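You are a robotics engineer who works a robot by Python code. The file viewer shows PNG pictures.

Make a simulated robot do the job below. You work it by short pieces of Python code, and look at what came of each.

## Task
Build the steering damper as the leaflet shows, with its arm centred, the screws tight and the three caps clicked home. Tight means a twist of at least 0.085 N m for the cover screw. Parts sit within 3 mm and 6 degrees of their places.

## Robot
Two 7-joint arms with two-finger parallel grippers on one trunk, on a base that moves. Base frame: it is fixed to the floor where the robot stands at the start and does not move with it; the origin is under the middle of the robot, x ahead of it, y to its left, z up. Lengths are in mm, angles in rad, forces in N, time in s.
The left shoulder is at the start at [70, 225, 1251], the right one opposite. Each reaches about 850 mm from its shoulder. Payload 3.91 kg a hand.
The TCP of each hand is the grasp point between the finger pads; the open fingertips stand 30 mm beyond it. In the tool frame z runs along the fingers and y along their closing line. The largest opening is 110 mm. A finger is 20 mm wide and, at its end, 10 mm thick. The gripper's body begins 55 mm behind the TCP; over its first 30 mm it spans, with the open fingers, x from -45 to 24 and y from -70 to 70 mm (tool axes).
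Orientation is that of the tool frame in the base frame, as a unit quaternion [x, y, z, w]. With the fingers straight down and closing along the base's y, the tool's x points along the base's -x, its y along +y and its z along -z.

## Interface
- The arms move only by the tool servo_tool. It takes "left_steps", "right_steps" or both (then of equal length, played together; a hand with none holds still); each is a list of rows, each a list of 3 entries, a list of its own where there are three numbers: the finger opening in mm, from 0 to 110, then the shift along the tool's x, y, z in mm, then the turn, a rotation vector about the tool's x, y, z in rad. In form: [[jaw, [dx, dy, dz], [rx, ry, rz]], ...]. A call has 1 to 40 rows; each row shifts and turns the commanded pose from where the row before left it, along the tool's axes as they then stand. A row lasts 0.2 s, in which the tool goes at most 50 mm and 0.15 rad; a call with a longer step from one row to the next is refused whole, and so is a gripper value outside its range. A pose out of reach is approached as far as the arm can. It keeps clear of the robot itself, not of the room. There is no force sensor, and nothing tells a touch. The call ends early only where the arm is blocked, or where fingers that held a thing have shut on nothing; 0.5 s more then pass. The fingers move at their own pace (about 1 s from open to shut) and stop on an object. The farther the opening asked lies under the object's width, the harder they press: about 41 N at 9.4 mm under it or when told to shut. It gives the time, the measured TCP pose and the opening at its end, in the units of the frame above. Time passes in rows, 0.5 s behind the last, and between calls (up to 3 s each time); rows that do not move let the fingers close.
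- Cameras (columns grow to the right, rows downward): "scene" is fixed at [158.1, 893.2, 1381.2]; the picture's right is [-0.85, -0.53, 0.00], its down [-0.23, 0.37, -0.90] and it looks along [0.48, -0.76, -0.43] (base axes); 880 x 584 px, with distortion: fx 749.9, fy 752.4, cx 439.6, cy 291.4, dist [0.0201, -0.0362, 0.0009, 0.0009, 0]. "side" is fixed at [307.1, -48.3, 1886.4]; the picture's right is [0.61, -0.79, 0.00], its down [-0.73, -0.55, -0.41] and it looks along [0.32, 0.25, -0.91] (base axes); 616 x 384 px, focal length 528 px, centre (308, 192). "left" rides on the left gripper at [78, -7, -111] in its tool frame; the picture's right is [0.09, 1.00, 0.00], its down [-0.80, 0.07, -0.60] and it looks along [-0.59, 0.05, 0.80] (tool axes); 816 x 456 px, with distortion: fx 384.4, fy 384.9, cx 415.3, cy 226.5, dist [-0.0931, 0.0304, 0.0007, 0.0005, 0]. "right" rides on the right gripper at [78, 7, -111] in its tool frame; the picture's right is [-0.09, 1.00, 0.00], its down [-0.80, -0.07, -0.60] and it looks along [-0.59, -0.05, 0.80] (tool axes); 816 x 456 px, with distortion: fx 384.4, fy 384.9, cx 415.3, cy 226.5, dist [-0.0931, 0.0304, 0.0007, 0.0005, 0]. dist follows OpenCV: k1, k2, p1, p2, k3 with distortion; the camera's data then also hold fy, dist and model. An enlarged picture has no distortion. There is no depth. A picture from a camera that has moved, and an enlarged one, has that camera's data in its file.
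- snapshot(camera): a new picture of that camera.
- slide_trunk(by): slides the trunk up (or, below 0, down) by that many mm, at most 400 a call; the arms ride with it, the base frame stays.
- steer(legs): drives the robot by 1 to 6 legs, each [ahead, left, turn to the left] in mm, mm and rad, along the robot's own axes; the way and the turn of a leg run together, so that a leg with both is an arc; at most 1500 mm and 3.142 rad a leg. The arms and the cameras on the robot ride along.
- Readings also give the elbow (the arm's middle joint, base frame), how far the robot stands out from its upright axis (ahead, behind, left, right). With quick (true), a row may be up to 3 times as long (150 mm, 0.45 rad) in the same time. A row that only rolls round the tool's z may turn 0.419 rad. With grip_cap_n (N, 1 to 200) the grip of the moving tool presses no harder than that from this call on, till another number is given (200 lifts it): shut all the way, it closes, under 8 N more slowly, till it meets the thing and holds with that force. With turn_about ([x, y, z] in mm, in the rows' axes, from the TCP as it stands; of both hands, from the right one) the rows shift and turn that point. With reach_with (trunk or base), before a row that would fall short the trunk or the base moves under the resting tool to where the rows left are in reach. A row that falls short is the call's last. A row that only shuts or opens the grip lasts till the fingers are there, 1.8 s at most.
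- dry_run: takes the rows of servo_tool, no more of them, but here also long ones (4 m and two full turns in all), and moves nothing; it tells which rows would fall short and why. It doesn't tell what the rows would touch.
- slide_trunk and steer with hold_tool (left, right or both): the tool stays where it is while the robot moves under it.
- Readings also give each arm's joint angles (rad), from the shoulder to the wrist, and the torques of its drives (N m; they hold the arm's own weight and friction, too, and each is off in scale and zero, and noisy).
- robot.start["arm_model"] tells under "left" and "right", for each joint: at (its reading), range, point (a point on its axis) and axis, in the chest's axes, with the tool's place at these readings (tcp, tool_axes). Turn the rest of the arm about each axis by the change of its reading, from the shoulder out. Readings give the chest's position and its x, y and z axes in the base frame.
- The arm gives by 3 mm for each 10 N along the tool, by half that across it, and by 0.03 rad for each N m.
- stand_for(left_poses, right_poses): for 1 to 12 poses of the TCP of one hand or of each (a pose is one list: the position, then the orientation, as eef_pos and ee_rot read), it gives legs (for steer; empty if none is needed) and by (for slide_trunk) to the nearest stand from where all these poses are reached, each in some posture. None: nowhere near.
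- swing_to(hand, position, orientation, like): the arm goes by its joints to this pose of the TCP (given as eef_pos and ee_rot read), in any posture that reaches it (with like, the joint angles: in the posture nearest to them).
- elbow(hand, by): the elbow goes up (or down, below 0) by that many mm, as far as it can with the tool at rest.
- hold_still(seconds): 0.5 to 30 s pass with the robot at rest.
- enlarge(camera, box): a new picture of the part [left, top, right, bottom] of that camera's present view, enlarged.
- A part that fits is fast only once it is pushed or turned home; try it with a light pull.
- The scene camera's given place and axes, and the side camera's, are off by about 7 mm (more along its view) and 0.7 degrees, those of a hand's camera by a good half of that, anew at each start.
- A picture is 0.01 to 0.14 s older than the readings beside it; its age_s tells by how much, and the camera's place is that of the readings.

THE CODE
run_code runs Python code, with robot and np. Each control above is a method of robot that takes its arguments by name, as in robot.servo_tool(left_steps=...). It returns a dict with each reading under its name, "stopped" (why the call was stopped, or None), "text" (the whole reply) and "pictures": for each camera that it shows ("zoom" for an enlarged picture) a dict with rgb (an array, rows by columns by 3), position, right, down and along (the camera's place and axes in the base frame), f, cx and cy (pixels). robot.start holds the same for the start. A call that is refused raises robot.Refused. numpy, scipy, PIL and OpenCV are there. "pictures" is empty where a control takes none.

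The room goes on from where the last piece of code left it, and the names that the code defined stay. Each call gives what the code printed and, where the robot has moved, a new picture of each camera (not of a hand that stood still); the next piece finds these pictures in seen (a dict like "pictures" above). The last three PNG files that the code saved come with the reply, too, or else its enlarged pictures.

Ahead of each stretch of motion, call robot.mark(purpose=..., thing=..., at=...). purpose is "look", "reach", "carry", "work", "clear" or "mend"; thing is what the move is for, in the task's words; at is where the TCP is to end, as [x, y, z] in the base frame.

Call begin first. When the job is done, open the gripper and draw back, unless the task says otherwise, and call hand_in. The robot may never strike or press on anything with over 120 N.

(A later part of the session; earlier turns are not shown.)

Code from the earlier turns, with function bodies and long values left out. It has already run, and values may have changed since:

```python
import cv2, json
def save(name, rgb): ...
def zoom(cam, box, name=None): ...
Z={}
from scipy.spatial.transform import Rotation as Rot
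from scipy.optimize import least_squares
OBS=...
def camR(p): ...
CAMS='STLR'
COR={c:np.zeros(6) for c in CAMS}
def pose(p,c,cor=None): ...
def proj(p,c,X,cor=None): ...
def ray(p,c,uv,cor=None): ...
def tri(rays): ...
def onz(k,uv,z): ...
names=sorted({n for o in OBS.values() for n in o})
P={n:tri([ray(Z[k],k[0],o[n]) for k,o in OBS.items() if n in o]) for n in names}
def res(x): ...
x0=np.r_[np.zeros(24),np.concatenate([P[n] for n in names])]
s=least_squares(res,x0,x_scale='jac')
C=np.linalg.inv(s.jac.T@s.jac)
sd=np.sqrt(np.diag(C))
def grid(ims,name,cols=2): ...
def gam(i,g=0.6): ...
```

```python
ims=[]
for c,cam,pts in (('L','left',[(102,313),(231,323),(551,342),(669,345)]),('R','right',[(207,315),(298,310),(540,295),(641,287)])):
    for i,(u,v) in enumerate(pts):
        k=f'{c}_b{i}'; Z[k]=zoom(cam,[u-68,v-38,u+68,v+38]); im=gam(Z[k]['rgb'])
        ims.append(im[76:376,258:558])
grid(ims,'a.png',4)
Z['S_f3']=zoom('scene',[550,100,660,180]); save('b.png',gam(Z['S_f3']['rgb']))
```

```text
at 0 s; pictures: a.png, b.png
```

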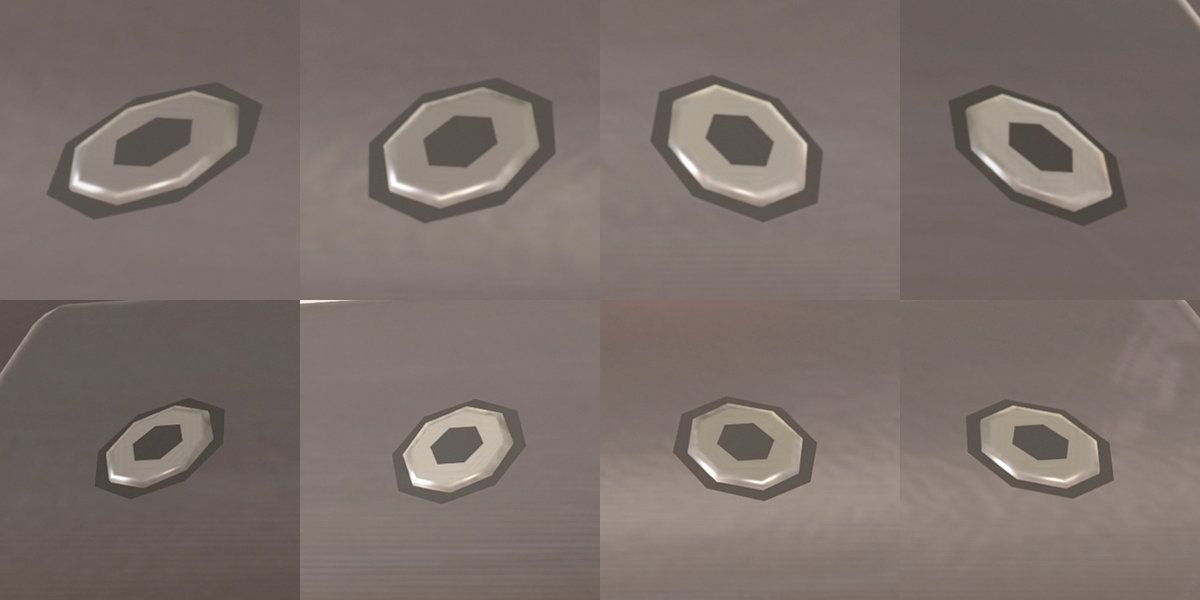

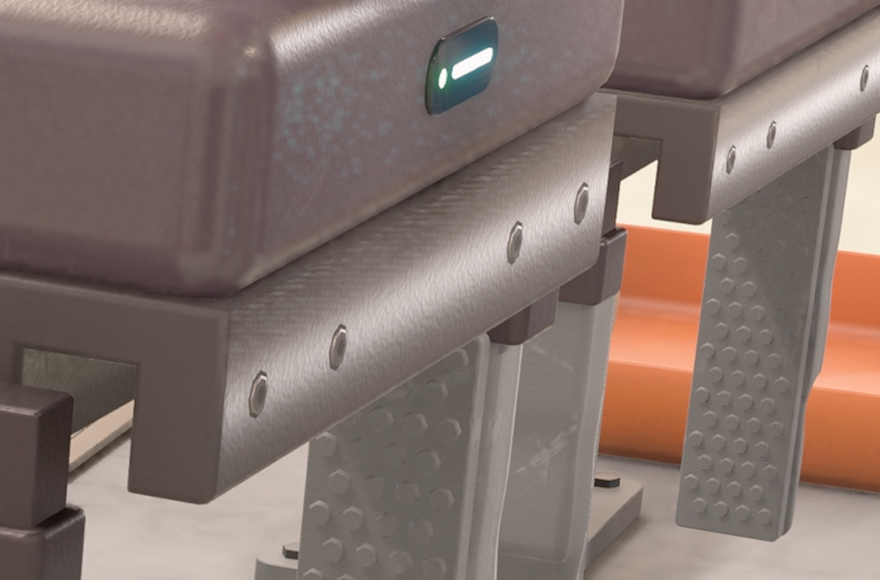

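```python
st=robot.start
def rd_pose(r,h): return np.array(r[h+'_eef_pos'],float), Rot.from_quat(r[h+'_ee_rot']).as_matrix()
def expR(v): return Rot.from_rotvec(v).as_matrix()
def logR(R): return Rot.from_matrix(R).as_rotvec()
HN={'L':'left','R':'right'}
for c in 'LR':
    t,R=rd_pose(st,HN[c]); p=st['pictures'][HN[c]]
    print(c,R.T@(p['position']-t)); print(np.array2string((R.T@camR(p)).T,precision=4))
# nominal mounts
def nominal(sg):
    pos=np.array([78.,7*sg,-111.]); al=np.array([-0.592,-0.0527*sg,0.8042]); al/=np.linalg.norm(al)
    rt=np.array([-0.089*sg,0.996,0]); rt-=al*(rt@al); rt/=np.linalg.norm(rt)
    return pos,np.stack([rt,np.cross(al,rt),al],1)
NOM={'L':nominal(-1),'R':nominal(1),'S':(st['pictures']['scene']['position'],camR(st['pictures']['scene'])),'T':(st['pictures']['side']['position'],camR(st['pictures']['side']))}
STOP={'L0':rd_pose(st,'left'),'R0':rd_pose(st,'right')}
PST={k:k[0]+'0' for k in Z if k[0] in 'LR'}
TOBS=[] # (pic, stop or None, toolpoint, uv)
for k,o in {'L_f1':dict(pm=(441,89),mm=(486,340)),'L_f2':dict(pp=(390,92),mp=(313,329)),'R_f1':dict(pm=(423,120),mm=(490,329)),'R_f2':dict(pp=(348,123),mp=(319,346))}.items():
    for n,uv in o.items(): TOBS.append((k,None,n,uv))
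for c,l in (('L',[(153,142),(161,141),(140,140),(141,147)]),('R',[(157,143),(157,145),(145,142),(140,142)])):
    for i,(u,v) in enumerate(l): TOBS.append((f'{c}_b{i}',None,f'g{i}',(u+258,v+76)))
TOBS+=[('S_f2','L0','mm',(189,486)),('S_f2','L0','pm',(322,512)),('S_f2','R0','mm',(553,145)),('S_f2','R0','pm',(641,159)),
('S_f3','L0','g3',(260,394)),('S_f3','L0','g2',(340,347)),('S_f3','L0','g1',(516,243)),('S_f3','L0','g0',(583,204)),('S_f3','R0','g3',(732,160)),('S_f3','R0','g2',(772,135)),('S_f3','R0','g1',(865,78))]
def pj(p,t,R,X):
    q=(np.asarray(X,float)-t)@R
    x=q[...,0]/q[...,2]; y=q[...,1]/q[...,2]
    if 'dist' in p:
        k1,k2,p1,p2,k3=p['dist']; r2=x*x+y*y; f=1+k1*r2+k2*r2*r2
        x,y=x*f+2*p1*x*y+p2*(r2+2*x*x), y*f+p1*(r2+2*y*y)+2*p2*x*y
    return np.stack([p['f']*x+p['cx'],p.get('fy',p['f'])*y+p['cy']],-1)
def comp(A,B): return A[0]+A[1]@B[0], A[1]@B[1]
def inv(A): return -A[1].T@A[0], A[1].T
def pert(A,k): return A[0]+A[1]@k[:3], A[1]@expR(k[3:])
GR=[['sc1','sc2','sc3'],['dw1','dw2'],['hF','hDR','hDL','hSR','hSL'],['cF','cDR','cDL','cSR','cSL','cC'],['bFR','bFL','bBL','bBR']]
G0=np.array([10,55.4,30,22,-63,25,46]);GS=np.array([.3,.3,.3,5,5,5,5])
def tpts(g): return dict(pm=[g[0],-g[1],g[2]],mm=[-g[0],-g[1],g[2]],pp=[g[0],g[1],g[2]],mp=[-g[0],g[1],g[2]],g0=[g[3],-g[6],g[4]],g1=[g[3],-g[5],g[4]],g2=[g[3],g[5],g[4]],g3=[g[3],g[6],g[4]])
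SSD=(1.0,0.002)
def BA(verbose=True):
    global CAM,TP,G
    nm=sorted({n for o in OBS.values() for n in o}); sn=list(STOP)
    a=24;b=a+6*len(sn);c_=b+7
    def unpack(x):
        cam={c:pert(NOM[c],x[6*i:6*i+6]) for i,c in enumerate(CAMS)}
        tp={s:pert(STOP[s],x[a+6*i:a+6*i+6]) for i,s in enumerate(sn)}
        return cam,tp,x[b:c_],x[c_:].reshape(-1,3)
    def res(x,lab=None):
        cam,tp,g,X=unpack(x); r=[]; T=tpts(g)
        for k,o in OBS.items():
            cp=cam[k[0]] if k[0] in 'ST' else comp(tp[PST[k]],cam[k[0]])
            e=pj(Z[k],*cp,X[[nm.index(n) for n in o]])-np.array(list(o.values())); r.append((e/0.8).ravel())
            if lab is not None: lab+= [(k,n,ee) for n,ee in zip(o,e)]
        for k,s,n,uv in TOBS:
            X_=np.array(T[n]) if s is None else tp[s][0]+tp[s][1]@T[n]
            e=pj(Z[k],*cam[k[0]],X_)-uv; r.append(e/1.5)
            if lab is not None: lab.append((k,n,e))
        for i,c in enumerate(CAMS):
            s=1 if c in 'ST' else 0.55
            r.append(x[6*i:6*i+3]/(np.array([5,5,12])*s)); r.append(x[6*i+3:6*i+6]/(0.008*s))
        y=x[a:b].reshape(-1,6); r.append((y[:,:3]/SSD[0]).ravel()); r.append((y[:,3:]/SSD[1]).ravel())
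        r.append((g-G0)/GS)
        for grp in GR:
            z=X[[nm.index(n) for n in grp],2]; r.append((z-z.mean())/0.05)
        return np.concatenate(r)
    x0=np.r_[np.zeros(b),G0,np.concatenate([P[n] for n in nm])]
    s=least_squares(res,x0,x_scale='jac')
    CAM,TP,G,X=unpack(s.x); sd=np.sqrt(np.diag(np.linalg.inv(s.jac.T@s.jac)))
    for i,n in enumerate(nm): P[n]=X[i]
    print('cost',s.cost,len(s.fun)-len(x0))
    lab=[];res(s.x,lab); print([(k,n,e.round(1)) for k,n,e in lab if np.abs(e).max()>2.5])
    for i,c in enumerate(CAMS): print(c,s.x[6*i:6*i+3],np.degrees(s.x[6*i+3:6*i+6]),sd[6*i:6*i+3],np.degrees(sd[6*i+3:6*i+6]))
    for i,n in enumerate(sn): print(n,s.x[a+6*i:a+6*i+3],np.degrees(s.x[a+6*i+3:a+6*i+6]))
    print(G)
    if verbose:
        for i,n in enumerate(nm): print(n,P[n],sd[c_+3*i:c_+3*i+3])
BA()
```

```text
L [  76.22   -8.02 -111.73]
[[ 0.0899  0.9959 -0.0002]
 [-0.7994  0.0721 -0.5965]
 [-0.594   0.0538  0.8026]]
R [  79.32    7.08 -112.26]
[[-0.0881  0.9961 -0.0013]
 [-0.8003 -0.0715 -0.5953]
 [-0.5931 -0.0514  0.8035]]
cost 85.32631075957298 168
[('L0a', 'red', array([-1.1,  2.9]))]
S [  3.07  -1.1  -19.36] [-0.38 -0.05 -0.28] [1.43 1.22 2.62] [0.07 0.08 0.09]
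T [-0.78 -2.7  -1.36] [-0.32  0.21  0.09] [3.47 3.01 2.63] [0.16 0.19 0.09]
L [ 5.77 -0.46 10.41] [ 0.19 -0.15  0.07] [0.07 0.33 0.55] [0.11 0.04 0.03]
R [-2.36  0.34 -8.92] [ 0.05 -0.08  0.21] [0.09 0.37 0.61] [0.11 0.04 0.03]
L0 [ 0.16 -1.29 -0.02] [-0.05  0.04 -0.07]
R0 [-0.26  1.18  0.17] [0.04 0.02 0.14]
[  9.7   56.    30.01  24.04 -64.3   25.27  46.06]
bBL [701.65 120.28 862.63] [1.32 0.88 1.23]
bBR [713.16 -25.52 862.62] [1.44 1.14 1.23]
bFL [595.67 111.62 862.62] [1.08 0.87 1.23]
bFR [607.65 -34.09 862.62] [1.11 1.02 1.23]
blue [554.3  443.8  873.36] [1.29 1.19 1.71]
cBlue [682.94 358.84 891.25] [1.26 1.03 1.2 ]
cC [650.76 338.87 871.11] [1.19 0.99 1.21]
cDL [640.22 369.16 871.1 ] [1.18 1.03 1.21]
cDR [645.3  307.26 871.11] [1.17 0.94 1.21]
cF [620.75 336.51 871.1 ] [1.12 0.97 1.21]
cRed [685.89 324.73 891.09] [1.26 0.98 1.2 ]
cSL [673.13 386.02 871.09] [1.27 1.07 1.22]
cSR [680.57 296.06 871.12] [1.26 0.95 1.21]
dw1 [527.61 393.96 885.53] [0.97 1.03 1.15]
dw2 [567.74 397.26 885.53] [1.06 1.05 1.15]
gold [563.79 332.21 873.47] [1.02 0.94 1.17]
hDL [639.01  72.93 907.7 ] [1.12 0.86 1.12]
hDR [644.04  11.09 907.7 ] [1.14 0.94 1.13]
hF [619.64  40.17 907.68] [1.08 0.88 1.12]
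hSL [671.86  89.66 907.69] [1.21 0.88 1.13]
hSR [679.25  -0.32 907.71] [1.25 1.01 1.13]
red [582.07 281.68 874.35] [1.04 0.88 1.17]
sc1 [537.51 269.34 876.08] [0.96 0.85 1.14]
sc2 [534.25 309.34 876.1 ] [0.96 0.89 1.14]
sc3 [531.01 349.17 876.12] [0.97 0.95 1.14]
vtop [538.89 475.54 917.48] [1.01 1.2  1.11]
at 0 s; pictures: none, as the robot has not moved
```

```python
def cpose(k):
    return CAM[k[0]] if k[0] in 'ST' else comp(TP[PST[k]],CAM[k[0]])
def prj(k,X): return pj(Z[k],*cpose(k),X)
def ry(k,uv):
    t,R=cpose(k); p=Z[k]
    if 'dist' in p:
        K=np.array([[p['f'],0,p['cx']],[0,p['fy'],p['cy']],[0,0,1]])
        x,y=cv2.undistortPoints(np.array([[uv]],float),K,p['dist'])[0,0]
    else: x,y=(uv[0]-p['cx'])/p['f'],(uv[1]-p['cy'])/p['f']
    d=R@np.array([x,y,1]); return t,d/np.linalg.norm(d)
def onz(k,uv,z):
    t,d=ry(k,uv); return t+d*(z-t[2])/d[2]
def Rz(a): return expR([0,0,a])
def rect(k,c,yaw,half=60,sc=7):
    # plan view: up = local +x, left = local +y
    n=int(2*half*sc); jj,ii=np.meshgrid(np.arange(n),np.arange(n))
    L=np.stack([half-ii/sc,half-jj/sc,0*ii],-1)
    uv=prj(k,np.asarray(c)+L@Rz(yaw).T).astype(np.float32)
    return cv2.remap(Z[k]['rgb'],uv[...,0],uv[...,1],cv2.INTER_LINEAR)
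def addgrid(im,half=60,sc=7,step=10):
    im=im.copy()
    for x in np.arange(-half,half+1,step):
        for y in np.arange(-half,half+1,step):
            cv2.drawMarker(im,(int(round((half-y)*sc)),int(round((half-x)*sc))),(0,255,255) if (x or y) else (255,0,255),cv2.MARKER_CROSS,5)
    return im
MOD={'F':(-30,0),'DL':(-8,31),'DR':(-8,-31),'SL':(26,45),'SR':(26,-45)}
def fit2(L,W):
    L=np.array(L,float)[:,:2];W=np.array(W,float)[:,:2]; a=L-L.mean(0);b=W-W.mean(0)
    th=np.arctan2((a[:,0]*b[:,1]-a[:,1]*b[:,0]).sum(),(a*b).sum()); R=Rz(th)[:2,:2]
    t=W.mean(0)-R@L.mean(0); return t,th,((W-t)@R)
for pre in 'hc':
    t,th,l=fit2(list(MOD.values()),[P[pre+n] for n in MOD]); print(pre,t,np.degrees(th),l.ravel())
    if pre=='h': HC=np.r_[t,P['hF'][2]];HY=th
    else: CC=np.r_[t,P['cF'][2]];CY=th
for n in ['cC','cRed','cBlue']: print(n,Rz(CY).T@(P[n]-CC))
Z['L_c3']=zoom('left',[315,222,451,298]);PST['L_c3']='L0'
grid([addgrid(gam(rect('S_c2',CC,CY))),addgrid(gam(rect('L_c3',CC,CY)))],'a.png')
grid([addgrid(rect('S_h2',HC,HY)),addgrid(rect('T_hous',HC,HY))],'b.png')
Z['S_v2']=zoom('scene',[290,460,380,550],'c.png')
```

```text
h [649.56  42.61] 4.646378177880465 [-30.02  -0.01  -8.06  31.07  -8.06 -30.96  26.03  45.09  26.11 -45.2 ]
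c [650.8 338.9] 4.696477913755553 [-30.14   0.07  -8.07  31.02  -8.07 -31.09  26.12  45.13  26.16 -45.14]
cC [-0.03 -0.03  0.01]
cRed [ 33.81 -17.    19.98]
cBlue [33.67 17.24 20.14]
at 0 s; pictures: a.png, b.png, c.png
```

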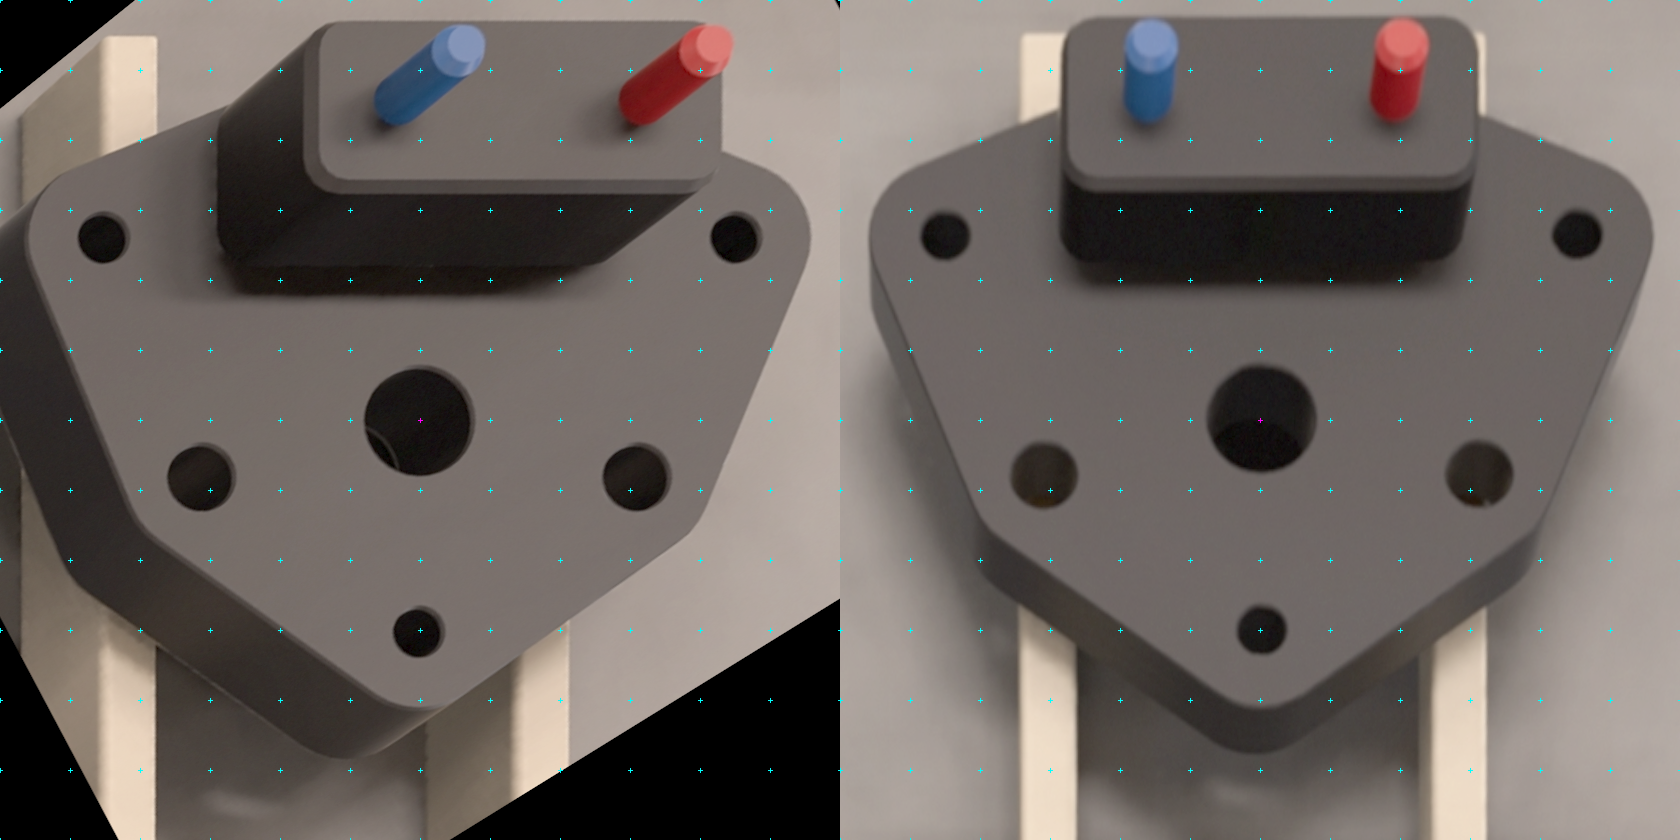

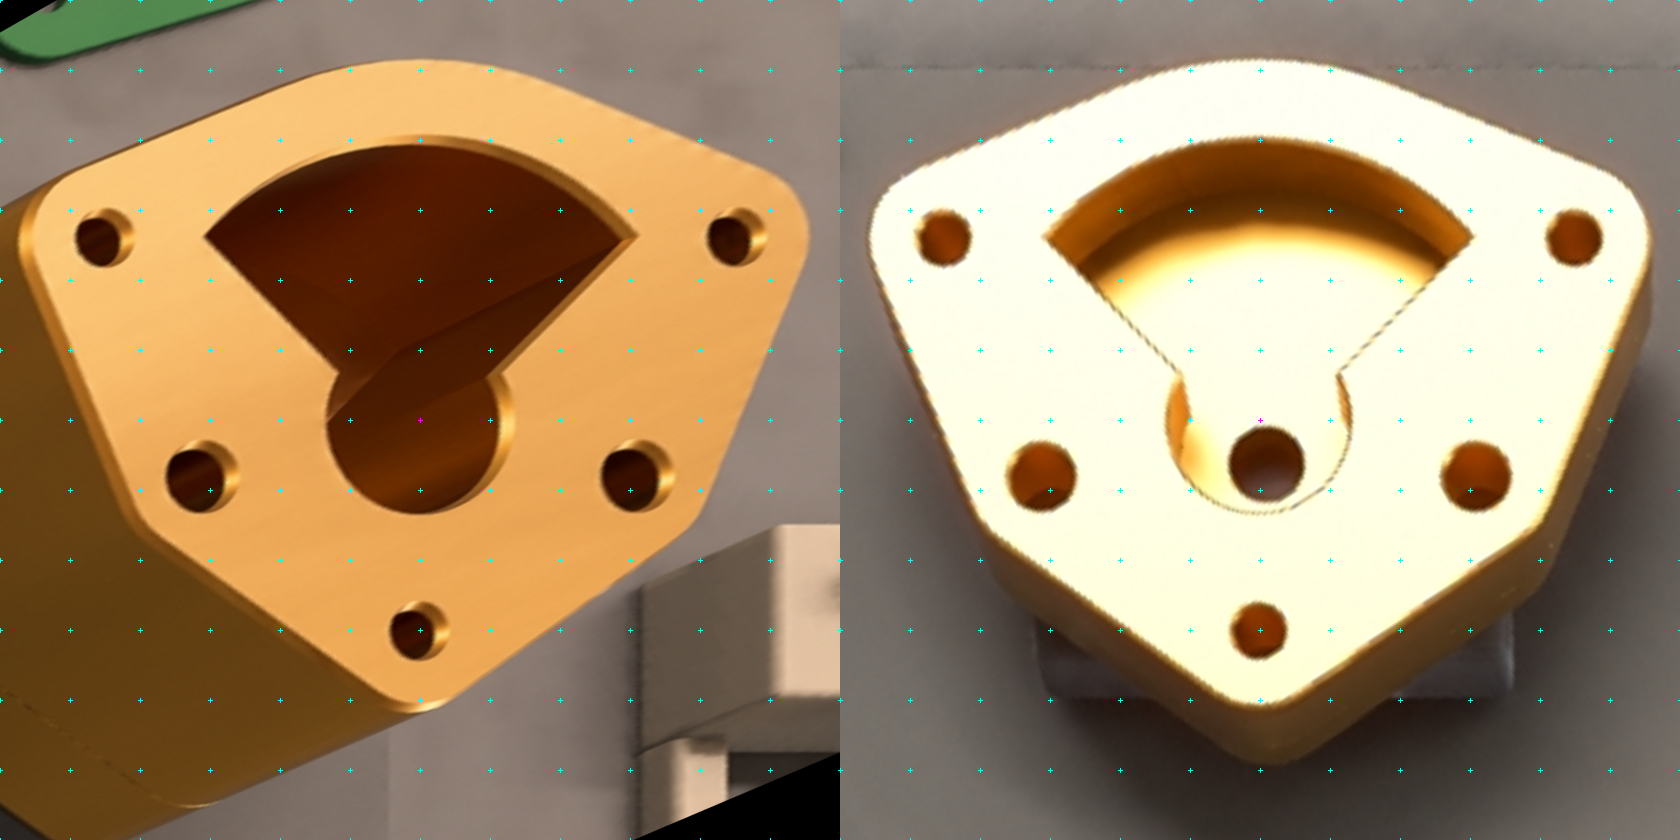

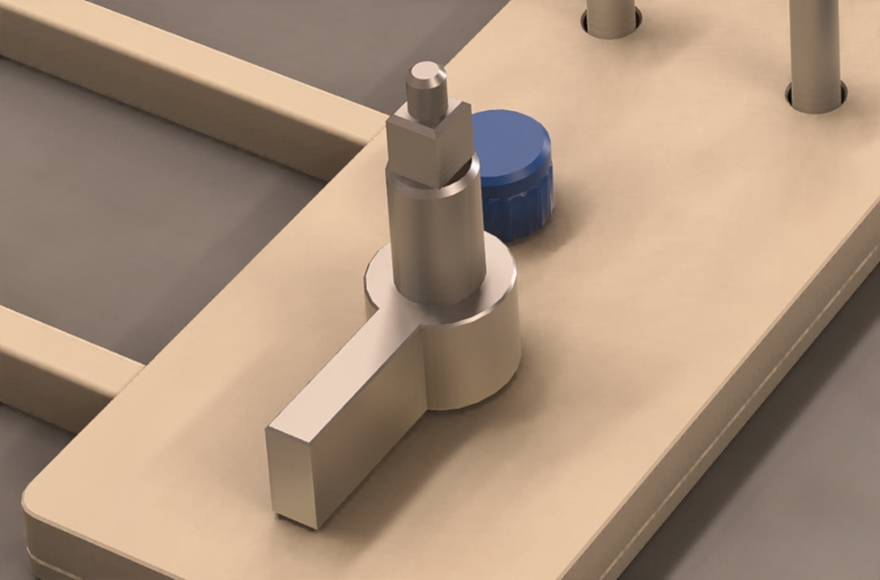

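```python
Z['S_g']=zoom('scene',[365,235,475,305],'a.png')
Z['T_g']=zoom('side',[400,175,485,235]);Z['T_a']=zoom('side',[470,215,535,272])
Z['T_k']=zoom('side',[405,268,480,338]);Z['T_v']=zoom('side',[145,140,225,200])
grid([Z[k]['rgb'] for k in ['T_g','T_a','T_k','T_v']],'b.png')
Z['L_v']=zoom('left',[440,165,576,241],'c.png');PST['L_v']='L0'
```

```text
at 0 s; pictures: a.png, b.png, c.png
```

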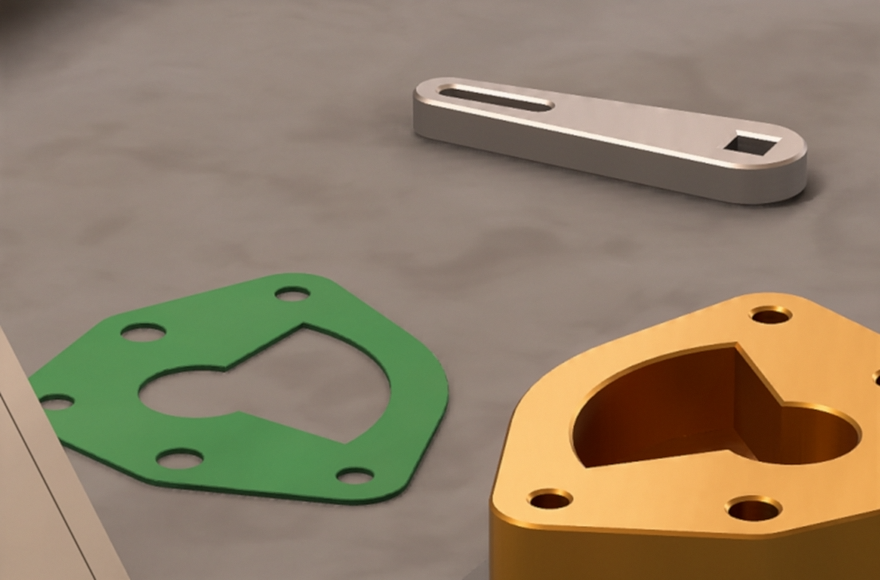

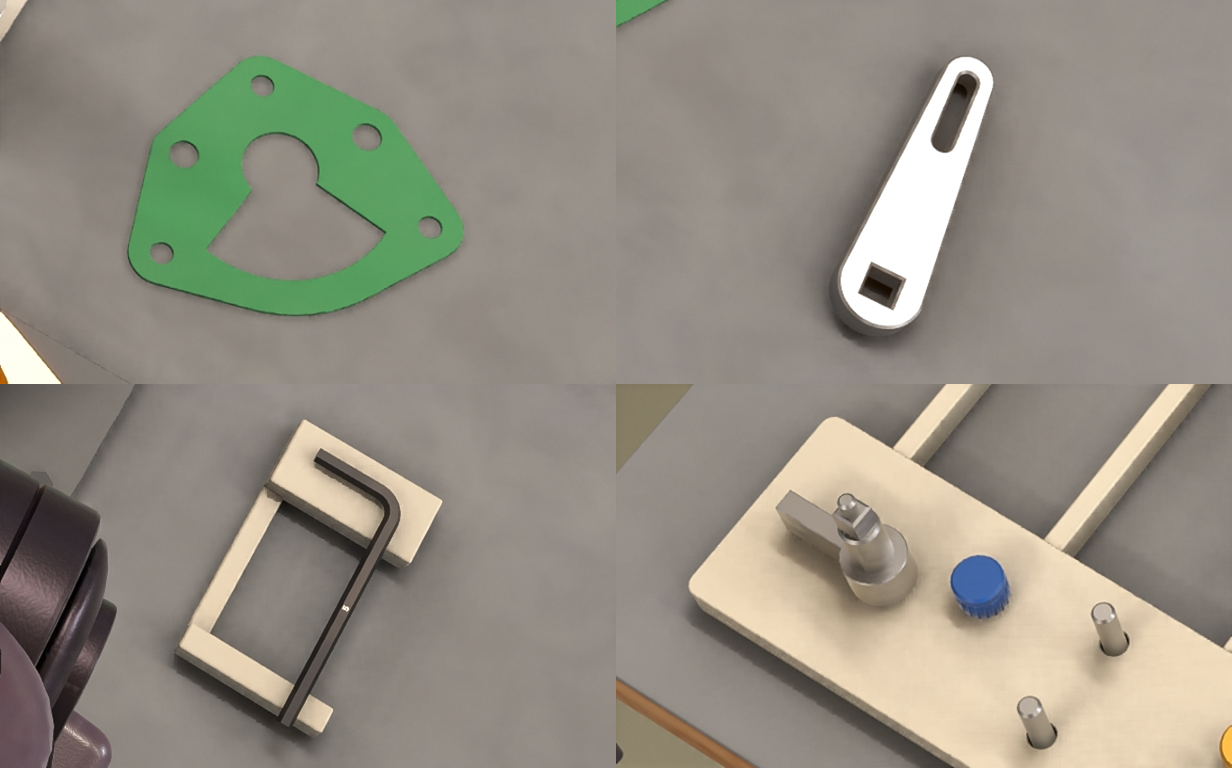

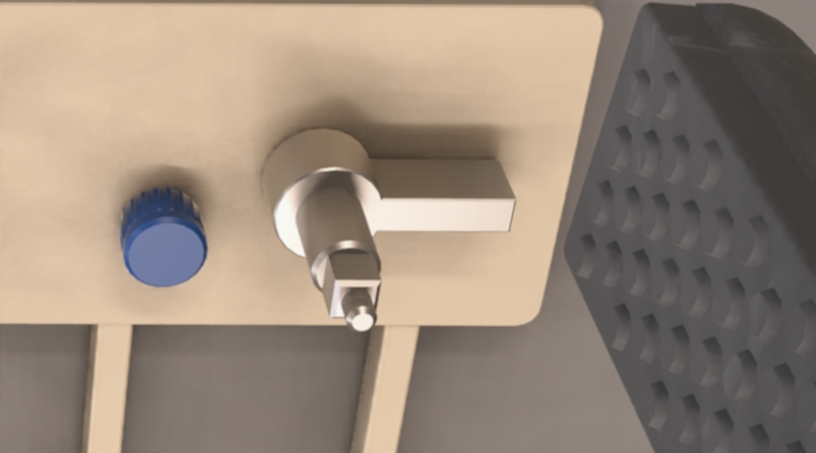

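```python
def T3(*a):
    rs=[ry(k,uv) for k,uv in zip(a[::2],a[1::2])]; X=tri(rs)
    return X, np.array([np.linalg.norm(np.cross(X-t,d)) for t,d in rs])
gt=dict(F=(262,85),DR=(184,154),DL=(367,137),SR=(162,252),SL=(430,227)); gs=dict(F=(56,402),DR=(180,458),DL=(143,332),SR=(355,475),SL=(292,293))
OBS['T_g']={'g'+n:v for n,v in gt.items()};OBS['S_g']={'g'+n:v for n,v in gs.items()}
for n in MOD: P['g'+n],e=T3('T_g',gt[n],'S_g',gs[n]); print(n,P['g'+n],e)
t,th,l=fit2(list(MOD.values()),[P['g'+n] for n in MOD]); print('gasket',t,np.degrees(th),l.ravel())
for a,b in [((255,262),(721,149)),((290,277),(738,130)),((278,309),(783,136)),((242,293),(765,156))]: print('arm sq',*T3('T_a',a,'S_g',b))
for a,b in [((515,198),(310,443)),((510,231),(266,428)),((498,160),(316,529))]: print('vane',*T3('L_v',a,'S_v2',b))
def zon(k,uv,xy):
    t,d=ry(k,uv); s=((np.asarray(xy)[:2]-t[:2])@d[:2])/(d[:2]@d[:2]); X=t+s*d; return X[2], np.cross(np.r_[d[:2],0]/np.linalg.norm(d[:2]),np.r_[X[:2]-np.asarray(xy)[:2],0])[2]
print('tray',zon('S_v2',(611,21),P['dw2']),zon('S_v2',(816,94),P['dw1']),zon('S_s2',(346,505),P['sc3']))
for n,uv in dict(sqtopL=(386,121),sqtopR=(471,103),shtopL=(386,172),shtopR=(480,166),hubL=(364,283),hubR=(517,272),pinL=(406,85),pinR=(447,83)).items(): print(n,np.array(zon('S_v2',uv,P['vtop'])))
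for n,uv in dict(hl=(309,428),hr=(383,428),bl=(309,457),br=(383,457),sl=(324,490),sr=(369,490)).items(): print(n,np.array(zon('S_s2',uv,P['sc3'])))
for n,uv in dict(l=(145,305),r=(292,305),bl=(147,362)).items(): print('gold',n,np.array(zon('S_s2',uv,P['gold'])))
for n,uv in dict(l=(252,80),r=(379,80),bl=(254,140)).items(): print('red',n,np.array(zon('S_s2',uv,P['red'])))
print('dowel',np.array(zon('S_v2',(791,50),P['dw1'])),np.array(zon('S_v2',(840,50),P['dw1'])))
print('key5',*T3('T_k',(346,224),'R0c',(333,252),'L0c',(166,240)))
print('keyshort',*T3('T_k',(317,72),'R0c',(502,359),'L0c',(367,353),'S_h2',(755,129)))
print('keylong',*T3('T_k',(286,339),'R0c',(278,92),'L0c',(72,99)))
print('housing floor',zon('T_hous',(307,205),HC))
for uv in [(179,471),(383,314)]:
    Z['S_0']=st['pictures']['scene'];Z['T_0']=st['pictures']['side']; print('leaf bottom',onz('S_0',uv,850))
print('leaf top',*T3('S_0',(291,132),'T_0',(445,72)))
print('table edge',onz('T_0',(129,182),849),onz('T_0',(300,298),849))
```

```text
F [843.77  12.24 851.38] [0.15 0.15]
DL [848.99 -25.7  851.29] [0.31 0.31]
DR [806.51  19.67 851.32] [0.16 0.16]
SL [833.56 -59.05 851.52] [0.28 0.28]
SR [772.24   6.66 851.28] [0.02 0.02]
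gasket [821.89  -8.42] -136.91275106314308 [-30.09  -0.14  -7.98  31.13  -7.96 -31.02  26.06  44.95  25.96 -44.92]
arm sq [ 787.45 -160.89  859.81] [0.22 0.22]
arm sq [ 789.45 -171.52  860.23] [0.25 0.25]
arm sq [ 778.55 -173.42  860.51] [0.09 0.09]
arm sq [ 776.67 -162.46  859.97] [0.05 0.05]
vane [531.84 513.33 878.55] [0.29 0.29]
vane [539.65 514.33 878.48] [0. 0.]
vane [532.15 513.59 862.18] [0.07 0.07]
tray (np.float64(861.0967055103249), np.float64(-0.003836696930611422)) (np.float64(861.2385537164025), np.float64(0.0548963427717573)) (np.float64(861.4974227611947), np.float64(0.18870724501350375))
sqtopL [909.14   6.32]
sqtopR [910.75  -6.36]
shtopL [899.55   6.91]
shtopR [898.69  -7.05]
hubL [878.9   11.49]
hubR [877.58 -11.53]
pinL [915.41   2.98]
pinR [914.94  -3.04]
hl [874.41   4.98]
hr [874.15  -4.89]
bl [869.63   5.04]
br [869.36  -4.85]
sl [864.09   3.11]
sr [863.92  -2.92]
gold l [871.36  10.22]
gold r [870.49 -10.05]
gold bl [861.71  10.19]
red l [872.69   9.38]
red r [872.2  -9.1]
red bl [862.17   9.27]
dowel [870.62   3.94] [870.16  -4.09]
key5 [ 634.76 -144.66  867.23] [0.36 0.4  0.69]
keyshort [ 676.69 -108.18  864.34] [0.77 0.2  0.83 0.19]
keylong [ 588.49 -148.89  864.07] [0.09 0.94 0.86]
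housing floor (np.float64(889.5099881519769), np.float64(0.3261715203383002))
leaf bottom [737.24 504.9  850.  ]
leaf bottom [767.    86.36 850.  ]
leaf top [ 911.31  103.   1115.77] [0.32 0.32]
table edge [455.47 548.72 849.  ] [479.71 100.1  849.  ]
at 0 s; pictures: none, as the robot has not moved
```

```python
R0=np.diag([-1.,1,-1])
def Rt(psi): return Rz(np.radians(psi))@R0
def pz(p,psi): return [float(v) for v in list(p)+list(Rot.from_matrix(Rt(psi)).as_quat())]
Lp=[pz([539,475,914],4.7),pz([539,475,990],4.7),pz([650,42,942],-85),pz([650,42,1000],-85),pz([684,341,903],-85),pz([537,269,898],-85),pz([679,0,950],-85)]
Rp=[pz([822,-8,880],-227),pz([822,-8,960],-227),pz([650,42,940],-85),pz([810,-162,882],-260),pz([640,-145,890],-175)]
for a in [dict(left_poses=Lp),dict(right_poses=Rp),dict(left_poses=Lp,right_poses=Rp)]:
    r=robot.stand_for(**a); print(r['text'][:400])
AM=st['arm_model']
def FK(h,q):
    m=AM[h]; T=(np.zeros(3),np.eye(3)); pts=[];ax=[]
    for i in range(7):
        p=np.array(m['point'][i]);a=np.array(m['axis'][i]);a=a/np.linalg.norm(a)
        pts.append(T[0]+T[1]@p);ax.append(T[1]@a)
        R=expR(a*(q[i]-m['at'][i])); T=comp(T,(p-R@p,R))
    Rt_=np.array(m['tool_axes']).T; u,s_,vt=np.linalg.svd(Rt_)
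    return comp(T,(np.array(m['tcp']),u@vt)),np.array(pts),np.array(ax)
def IK(h,p,R,chest,q0,w=0.02):
    rg=np.array(AM[h]['range']); mid=rg.mean(1); hw=(rg[:,1]-rg[:,0])/2
    def f(q):
        (t,Rr),_,_=FK(h,q); return np.r_[(t+chest-p)/10,logR(Rr@R.T)*20,w*((q-mid)/hw)**3]
    s=least_squares(f,np.clip(q0,rg[:,0]+.01,rg[:,1]-.01),bounds=(rg[:,0],rg[:,1]),max_nfev=100)
    return s.x,np.linalg.norm(s.fun[:6])
for ch in ([200,100,1250],[230,100,1250],[230,100,1150]):
    print(ch)
    for h,L in (('left',Lp),('right',Rp)):
        q=np.array(st[h+'_joint angles'])
        for l in L:
            q,e=IK(h,np.array(l[:3]),Rot.from_quat(l[3:]).as_matrix(),np.array(ch),q); print(' ',h,l[:3],q,round(e,2),(FK(h,q)[1][3]+ch).round())
```

```text
legs: [[150.0, -75.0, 0.0]]
by: 0.0
legs: [[300.0, 75.0, 0.0]]
by: 0.0
legs: [[375.0, 0.0, 0.0]]
by: 100.0
[200, 100, 1250]
  left [539.0, 475.0, 914.0] [-0.52  1.96  0.03  2.13 -0.96  0.03  2.33] 0.0 [ 339.  600. 1341.]
  left [539.0, 475.0, 990.0] [-0.17  2.07 -0.1   2.22 -1.05  0.23  2.38] 0.0 [ 309.  588. 1387.]
  left [650.0, 42.0, 942.0] [-1.15  2.57  0.99  2.06 -0.7   0.1   1.56] 12.71 [ 508.  472. 1348.]
  left [650.0, 42.0, 1000.0] [-1.15  2.57  1.15  2.03 -0.85  0.17  1.59] 11.12 [ 508.  471. 1351.]
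  left [684.0, 341.0, 903.0] [-1.15  2.53  0.65  1.72 -0.87  0.24  1.12] 0.0 [ 502.  486. 1340.]
  left [537.0, 269.0, 898.0] [-1.14  2.51  0.71  2.23 -0.9  -0.06  1.52] 0.0 [ 500.  489. 1342.]
  left [679.0, 0.0, 950.0] [-1.15  2.57  1.01  2.02 -0.64  0.11  1.55] 15.88 [ 508.  472. 1348.]
  right [822.0, -8.0, 880.0] [ 1.98 -0.4  -2.57  2.29 -1.47 -1.03 -3.  ] 36.8 [ 522.    0. 1344.]
  right [822.0, -8.0, 960.0] [ 2.12 -0.4  -2.57  2.4  -1.47 -1.08 -3.  ] 35.44 [ 506.    0. 1379.]
  right [650.0, 42.0, 940.0] [ 1.87  0.29 -2.11  1.74 -1.09  0.22 -1.81] 0.0 [ 548. -198. 1328.]
  right [810.0, -162.0, 882.0] [ 1.57  0.43 -2.06  0.91 -1.18  0.3   0.36] 0.0 [ 547. -235. 1242.]
  right [640.0, -145.0, 890.0] [ 1.68  0.88 -2.04  1.83 -1.18 -0.03 -0.73] 0.0 [ 470. -347. 1263.]
[230, 100, 1250]
  left [539.0, 475.0, 914.0] [-0.28  1.9  -0.2   2.22 -0.99 -0.02  2.31] 0.0 [ 341.  608. 1335.]
  left [539.0, 475.0, 990.0] [ 0.02  2.06 -0.29  2.31 -1.05  0.2   2.37] 0.0 [ 311.  590. 1389.]
  left [650.0, 42.0, 942.0] [-1.15  2.57  1.    2.11 -0.72  0.09  1.6 ] 12.14 [ 538.  472. 1348.]
  left [650.0, 42.0, 1000.0] [-1.15  2.57  1.16  2.09 -0.87  0.17  1.64] 10.56 [ 538.  471. 1351.]
  left [684.0, 341.0, 903.0] [-1.11  2.48  0.63  1.85 -0.86  0.19  1.16] 0.0 [ 521.  499. 1345.]
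  left [537.0, 269.0, 898.0] [-1.14  2.5   0.7   2.32 -0.9  -0.12  1.57] 0.0 [ 528.  492. 1341.]
  left [679.0, 0.0, 950.0] [-1.15  2.57  1.02  2.07 -0.66  0.1   1.59] 15.22 [ 538.  472. 1348.]
  right [822.0, -8.0, 880.0] [ 1.98 -0.4  -2.57  2.34 -1.47 -1.05 -3.  ] 35.07 [ 552.    0. 1344.]
  right [822.0, -8.0, 960.0] [ 2.13 -0.4  -2.57  2.45 -1.47 -1.11 -3.  ] 33.69 [ 535.    0. 1380.]
  right [650.0, 42.0, 940.0] [ 1.89  0.32 -2.1   1.85 -1.08  0.18 -1.73] 0.0 [ 575. -205. 1331.]
  right [810.0, -162.0, 882.0] [ 1.6   0.54 -2.04  1.13 -1.17  0.22  0.45] 0.0 [ 562. -266. 1250.]
  right [640.0, -145.0, 890.0] [ 1.67  0.95 -2.03  1.95 -1.2  -0.08 -0.69] 0.0 [ 485. -360. 1260.]
[230, 100, 1150]
  left [539.0, 475.0, 914.0] [ 0.1   2.11 -0.29  2.33 -1.08  0.27  2.37] 0.0 [ 300.  583. 1301.]
  left [539.0, 475.0, 990.0] [ 0.26  2.24 -0.21  2.33 -1.16  0.53  2.36] 0.0 [ 268.  561. 1333.]
  left [650.0, 42.0, 942.0] [-1.15  2.57  1.28  2.08 -0.98  0.23  1.66] 9.83 [ 537.  470. 1253.]
  left [650.0, 42.0, 1000.0] [-1.15  2.57  1.45  2.04 -1.13  0.31  1.67] 9.36 [ 536.  470. 1256.]
  left [684.0, 341.0, 903.0] [-0.85  2.43  0.66  1.94 -1.02  0.36  1.17] 0.0 [ 483.  509. 1295.]
  left [537.0, 269.0, 898.0] [-0.8   2.41  0.8   2.46 -1.02  0.2   1.66] 0.0 [ 473.  512. 1303.]
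  left [679.0, 0.0, 950.0] [-1.15  2.57  1.28  2.03 -0.88  0.22  1.64] 12.95 [ 537.  470. 1253.]
  right [822.0, -8.0, 880.0] [ 2.16 -0.4  -2.57  2.48 -1.47 -1.12 -3.  ] 33.48 [ 530.    0. 1289.]
  right [822.0, -8.0, 960.0] [ 2.29 -0.4  -2.57  2.51 -1.47 -1.17 -3.  ] 33.17 [ 512.    0. 1317.]
  right [650.0, 42.0, 940.0] [ 2.18  0.33 -2.09  1.93 -1.09  0.44 -1.68] 0.0 [ 539. -209. 1308.]
  right [810.0, -162.0, 882.0] [ 1.9   0.54 -2.21  1.27 -1.21  0.4   0.53] 0.0 [ 550. -269. 1225.]
  right [640.0, -145.0, 890.0] [ 2.08  0.94 -2.18  2.07 -1.27  0.17 -0.6 ] 0.0 [ 467. -360. 1233.]
at 0 s; pictures: scene, side
```

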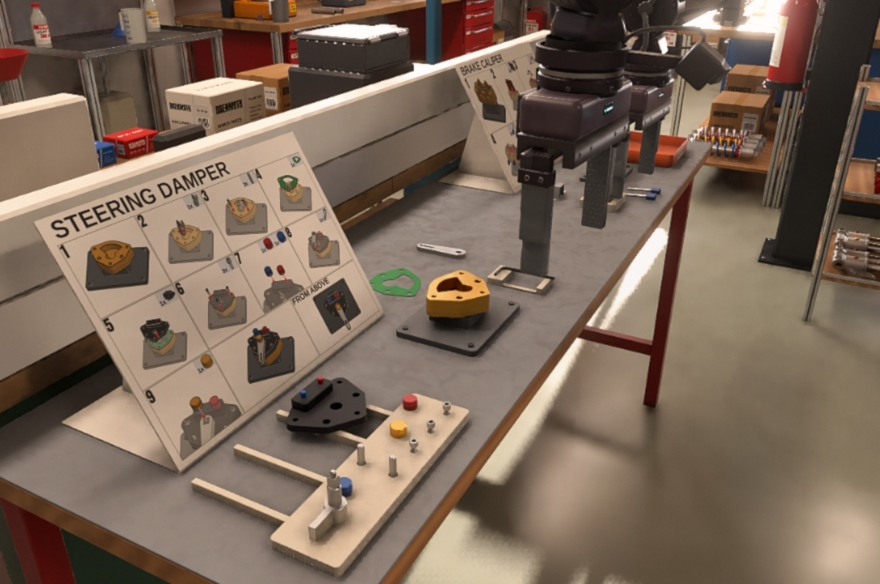

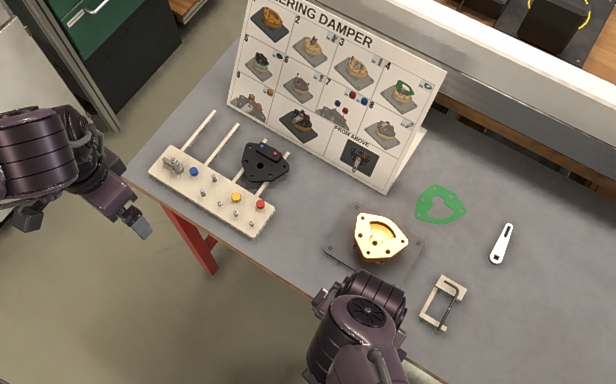

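```python
def margin(h,q):
    rg=np.array(AM[h]['range']); return np.minimum(q-rg[:,0],rg[:,1]-q)[:6].min()
Lq=[[539,475,914],[539,475,990],[650,42,942],[650,42,1010],[684,341,903],[537,269,898],[537,269,980],[679,0,950]]
Rq=[[822,-8,880],[822,-8,980],[650,42,940],[650,42,1000],[810,-162,882],[640,-145,890],[660,-220,1000]]
import time;t0=time.time()
for ch in ([200,20,1250],[200,70,1250],[230,20,1250],[230,70,1250],[230,120,1250],[200,70,1180],[230,70,1180]):
    out=[]
    for h,L in (('left',Lq),('right',Rq)):
        for l in L:
            q,e=IK(h,np.array(l),Rt(-180),np.array(ch),np.array([1.9,0.6,-2.1,1.8,-1.1,0.1,0]),w=0.05)
            out.append(f'{margin(h,q):.2f}/{q[3]:.1f}' if e<0.05 else 'X')
    print(ch,' '.join(out))
print(time.time()-t0)
```

```text
[200, 20, 1250] 0.22/1.9 0.46/2.1 0.37/1.7 0.38/1.7 0.25/1.6 0.21/2.2 0.12/2.3 0.36/1.5 0.11/0.5 0.21/0.7 0.37/1.6 0.38/1.6 0.30/0.9 0.32/1.8 0.23/1.9
[200, 70, 1250] 0.12/2.0 X 0.37/1.6 0.38/1.6 0.28/1.7 0.26/2.2 0.17/2.3 0.29/1.3 0.31/0.6 0.29/0.8 0.37/1.7 0.38/1.7 0.29/0.9 0.30/1.8 0.18/1.8
[230, 20, 1250] 0.34/2.0 0.38/2.1 0.38/1.8 0.39/1.9 0.24/1.7 0.19/2.3 0.08/2.4 0.37/1.6 0.29/0.7 0.30/1.0 0.38/1.7 0.39/1.7 0.31/1.1 0.32/1.9 0.21/2.0
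[230, 70, 1250] 0.31/2.1 0.26/2.3 0.38/1.7 0.40/1.7 0.26/1.8 0.20/2.3 0.07/2.4 0.32/1.4 0.30/0.9 0.30/1.1 0.38/1.8 0.38/1.9 0.30/1.1 0.29/2.0 0.15/2.0
[230, 120, 1250] 0.12/2.2 X 0.32/1.5 0.33/1.6 0.29/1.8 0.23/2.3 0.10/2.4 0.16/1.3 0.31/1.0 0.30/1.2 0.36/1.9 0.36/1.9 0.30/1.1 0.26/1.9 0.09/1.9
[200, 70, 1180] X X 0.38/1.6 0.38/1.6 0.23/1.7 0.19/2.3 0.13/2.4 0.30/1.4 0.29/0.8 0.20/0.9 0.38/1.7 0.37/1.8 0.27/1.0 0.26/1.9 0.13/1.9
[230, 70, 1180] 0.26/2.3 X 0.40/1.7 0.39/1.7 0.21/1.9 0.08/2.4 0.02/2.5 0.33/1.5 0.30/1.0 0.30/1.1 0.38/1.9 0.38/1.9 0.28/1.2 0.25/2.0 0.10/2.0
6.208160400390625
at 0 s; pictures: none, as the robot has not moved
```

```python
from scipy.spatial.transform import Slerp
CMD={h:[np.array(st[h+'_eef_pos'],float),Rt(0),110.] for h in ('left','right')}
LOG=[]
def mkrows(h,poses):
    p,R,_=CMD[h]; rows=[]
    for p2,R2,j in poses:
        rows.append([float(j),[float(v) for v in R.T@(np.asarray(p2)-p)],[float(v) for v in logR(R.T@R2)]]); p,R=np.asarray(p2,float),R2
    return rows
def curve(pts,rad=30):
    pts=[np.asarray(p,float) for p in pts]; out=[pts[0]]
    for a,b,c in zip(pts,pts[1:],pts[2:]):
        l1=np.linalg.norm(b-a);l2=np.linalg.norm(c-b)
        r1=min(rad,l1*(0.999 if a is pts[0] else .5));r2=min(rad,l2*(0.999 if c is pts[-1] else .5))
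        A=b+(a-b)/l1*r1;B=b+(c-b)/l2*r2
        out+=[(1-t)**2*A+2*t*(1-t)*b+t*t*B for t in np.linspace(0,1,15)]
    out.append(pts[-1]); out=np.array(out); s=np.r_[0,np.cumsum(np.linalg.norm(np.diff(out,axis=0),axis=1))]
    return (lambda u: np.array([np.interp(u*s[-1],s,out[:,k]) for k in range(3)])),s[-1]
def plan(h,pts,R=None,jaw=None,spin=None,v=42,rad=30,rs=(0,1),js=(0,1),start=None,w=0.14):
    p0,Ra,j0=start or CMD[h]; R=Ra if R is None else R; jaw=j0 if jaw is None else jaw
    f,L=curve([p0]+list(pts),rad)
    sp=0 if spin is None else np.radians(spin)
    rv=logR(Rz(-sp)@R@Ra.T); ang=abs(sp)+np.linalg.norm(rv)
    U=np.linspace(0,1,401); fr=lambda u,a:np.clip((u-a[0])/(a[1]-a[0]),0,1)
    c=np.maximum(L*np.diff(U)/v,ang*np.diff(fr(U,rs))/w)+1e-9; T=np.r_[0,np.cumsum(c)]
    n=max(1,int(np.ceil(T[-1]+(1.0 if T[-1]>1 else 0)))); wts=np.ones(n)
    if n>2: wts[0]=wts[-1]=0.5
    us=np.interp(np.cumsum(wts)/wts.sum()*T[-1],T,U)
    return [(f(u),Rz(sp*fr(u,rs))@expR(rv*fr(u,rs))@Ra,(jaw if u>=js[0] else j0)) for u in us]
def show(r,h):
    p,R=rd_pose(r,h); c=CMD[h]
    print(h,'t',r['t'],'stopped',r['stopped'],'pos',p,'-cmd',p-c[0],'rot-cmd',np.degrees(logR(R@c[1].T)),'jaw',r[h+'_gripper_width'],'\n  q',r[h+'_joint angles'],'tau',r[h+'_joint torques'])
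    if h in r['pictures']:
        pc=r['pictures'][h]; t,Rr=comp((pc['position'],camR(pc)),inv(NOM[h[0].upper()])); print('  via cam -cmd',t-c[0],np.degrees(logR(Rr@c[1].T)))
def run(h,poses,dry=False,quiet=False,**kw):
    global last
    if dry:
        r=robot.dry_run(**{h+'_steps':mkrows(h,poses)}); print(len(poses),'rows:',r['text'][:600]); return r
    for i in range(0,len(poses),40):
        ch=poses[i:i+40]
        r=robot.servo_tool(**{h+'_steps':mkrows(h,ch)},**kw); CMD[h]=[np.array(ch[-1][0],float),ch[-1][1],ch[-1][2]]; last=r
        LOG.append((h,list(CMD[h]),{k:v for k,v in r.items() if k!='pictures'}))
        if r['stopped']: print(r['text']); break
    if not quiet: show(r,h)
    return r
pr=plan('right',[[540,-280,1030]],Rt(-227),spin=-227,jaw=104)
run('right',pr,dry=True)
for psi in (4.7,-85.3):
  for z in (990,960,914):
    print(psi,z,*IK('left',np.array([539,475.5,z]),Rt(psi),np.array([222,44,1251]),np.array([1.9,0.6,-2.1,1.8,-1.1,0.1,1]),w=0.05))
```

```text
30 rows: every row is in reach
4.7 990 [ 0.11  2.08 -0.45  2.17 -1.03  0.24  2.17] 0.0009821203316471418
4.7 960 [ 0.13  1.93 -0.48  2.13 -1.09  0.13  2.13] 0.0010195619569332015
4.7 914 [ 0.29  1.73 -0.68  2.06 -1.17 -0.03  2.06] 0.0010693825042363196
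-85.3 990 [ 0.1   2.08 -0.45  2.17 -1.02  0.25  0.61] 0.00011843303973826378
-85.3 960 [ 0.17  1.91 -0.5   2.13 -1.12  0.12  0.55] 0.0004426987406342191
-85.3 914 [ 0.3   1.73 -0.68  2.06 -1.17 -0.03  0.48] 0.00020888695801901775
at 0 s; pictures: scene, side
```

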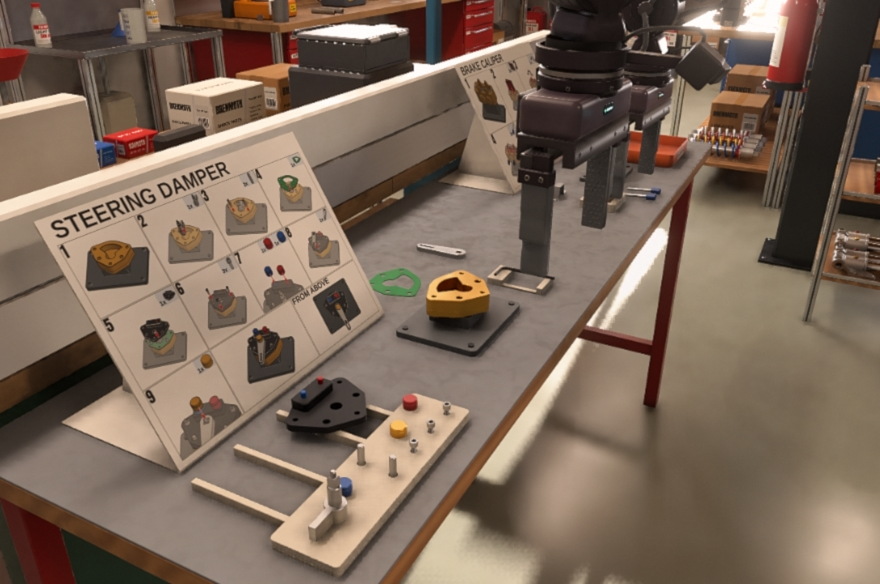

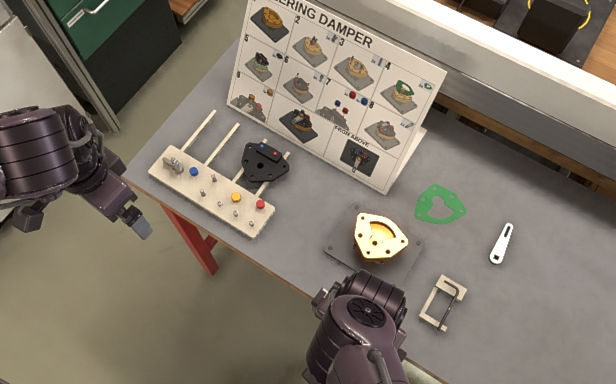

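```python
def IKfix(h,p,R,chest,q0,i,val):
    def f(q):
        (t,Rr),_,_=FK(h,q); return np.r_[(t+chest-p)/10,logR(Rr@R.T)*20,(q[i]-val)*10]
    s=least_squares(f,q0,max_nfev=60); return s.x,np.linalg.norm(s.fun)
for ch in ([222,44,1251],):
  for p in ([539,475.5,980],[539,475.5,914],[528,394,950]):
    q=np.array([0.1,2.08,-0.45,2.17,-1.02,0.25,0.61]); print(ch,p)
    for v in np.arange(0,2.9,0.35):
        q,e=IKfix('left',np.array(p),Rt(-85),np.array(ch),q,0,v); print('  ',q,round(e,3),round(margin('left',q),2),(FK('left',q)[1][3]+ch).round())
```

```text
[222, 44, 1251] [539, 475.5, 980]
   [ 0.    2.15 -0.44  2.17 -0.9   0.25  0.64] 0.0 0.34 [ 306.  523. 1409.]
   [ 0.35  1.86 -0.57  2.13 -1.26  0.13  0.54] 0.0 0.21 [ 278.  557. 1329.]
   [ 0.7   1.76 -0.83  2.12 -1.4   0.06  0.51] 0.0 0.07 [ 271.  565. 1293.]
   [ 1.05  1.72 -1.13  2.11 -1.47  0.03  0.49] 0.0 -0.01 [ 269.  567. 1273.]
   [ 1.4   1.7  -1.44  2.1  -1.53  0.    0.48] 0.0 -0.06 [ 269.  567. 1258.]
   [ 1.75  1.7  -1.76  2.09 -1.57 -0.02  0.48] 0.0 -0.11 [ 269.  567. 1245.]
   [ 2.1   1.72 -2.07  2.08 -1.63 -0.05  0.47] 0.0 -0.16 [ 269.  566. 1230.]
   [ 2.45  1.77 -2.37  2.07 -1.71 -0.1   0.46] 0.0 -0.24 [ 270.  564. 1208.]
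   [ 2.8   1.88 -2.62  2.05 -1.86 -0.18  0.46] 0.0 -0.39 [ 277.  556. 1168.]
[222, 44, 1251] [539, 475.5, 914]
   [-0.    1.83 -0.46  2.07 -1.05  0.02  0.53] 0.0 0.42 [ 306.  559. 1322.]
   [ 0.35  1.72 -0.72  2.06 -1.18 -0.04  0.49] 0.0 0.28 [ 291.  566. 1288.]
   [ 0.7   1.68 -1.03  2.05 -1.24 -0.07  0.47] 0.0 0.22 [ 285.  567. 1272.]
   [ 1.05  1.67 -1.35  2.04 -1.28 -0.09  0.45] 0.0 0.18 [ 282.  568. 1261.]
   [ 1.4   1.67 -1.68  2.04 -1.32 -0.11  0.44] 0.0 0.15 [ 279.  568. 1252.]
   [ 1.75  1.68 -2.    2.03 -1.36 -0.13  0.43] 0.0 0.11 [ 276.  567. 1241.]
   [ 2.1   1.7  -2.32  2.03 -1.41 -0.15  0.42] 0.0 0.06 [ 273.  566. 1228.]
   [ 2.45  1.78 -2.6   2.01 -1.5  -0.21  0.4 ] 0.0 -0.03 [ 269.  563. 1201.]
   [ 2.8   2.   -2.76  1.97 -1.75 -0.36  0.37] 0.0 -0.28 [ 267.  543. 1135.]
[222, 44, 1251] [528, 394, 950]
   [ 0.    1.65 -0.19  2.29 -1.38 -0.07  0.79] 0.0 0.09 [ 308.  567. 1271.]
   [ 0.35  1.6  -0.52  2.28 -1.43 -0.09  0.78] 0.0 0.04 [ 305.  567. 1256.]
   [ 0.7   1.59 -0.86  2.28 -1.44 -0.09  0.78] 0.0 0.02 [ 305.  567. 1253.]
   [ 1.05  1.58 -1.21  2.28 -1.45 -0.09  0.78] 0.0 0.02 [ 304.  567. 1251.]
   [ 1.4   1.58 -1.55  2.28 -1.45 -0.1   0.78] 0.0 0.01 [ 304.  567. 1250.]
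   [ 1.75  1.58 -1.9   2.28 -1.46 -0.1   0.78] 0.0 0.01 [ 304.  567. 1248.]
   [ 2.1   1.59 -2.25  2.28 -1.46 -0.1   0.78] 0.0 0.0 [ 304.  567. 1247.]
   [ 2.45  1.6  -2.59  2.28 -1.48 -0.1   0.78] 0.0 -0.03 [ 303.  567. 1244.]
   [ 2.8   1.63 -2.92  2.28 -1.52 -0.12  0.77] 0.0 -0.36 [ 302.  567. 1232.]
at 0 s; pictures: none, as the robot has not moved
```

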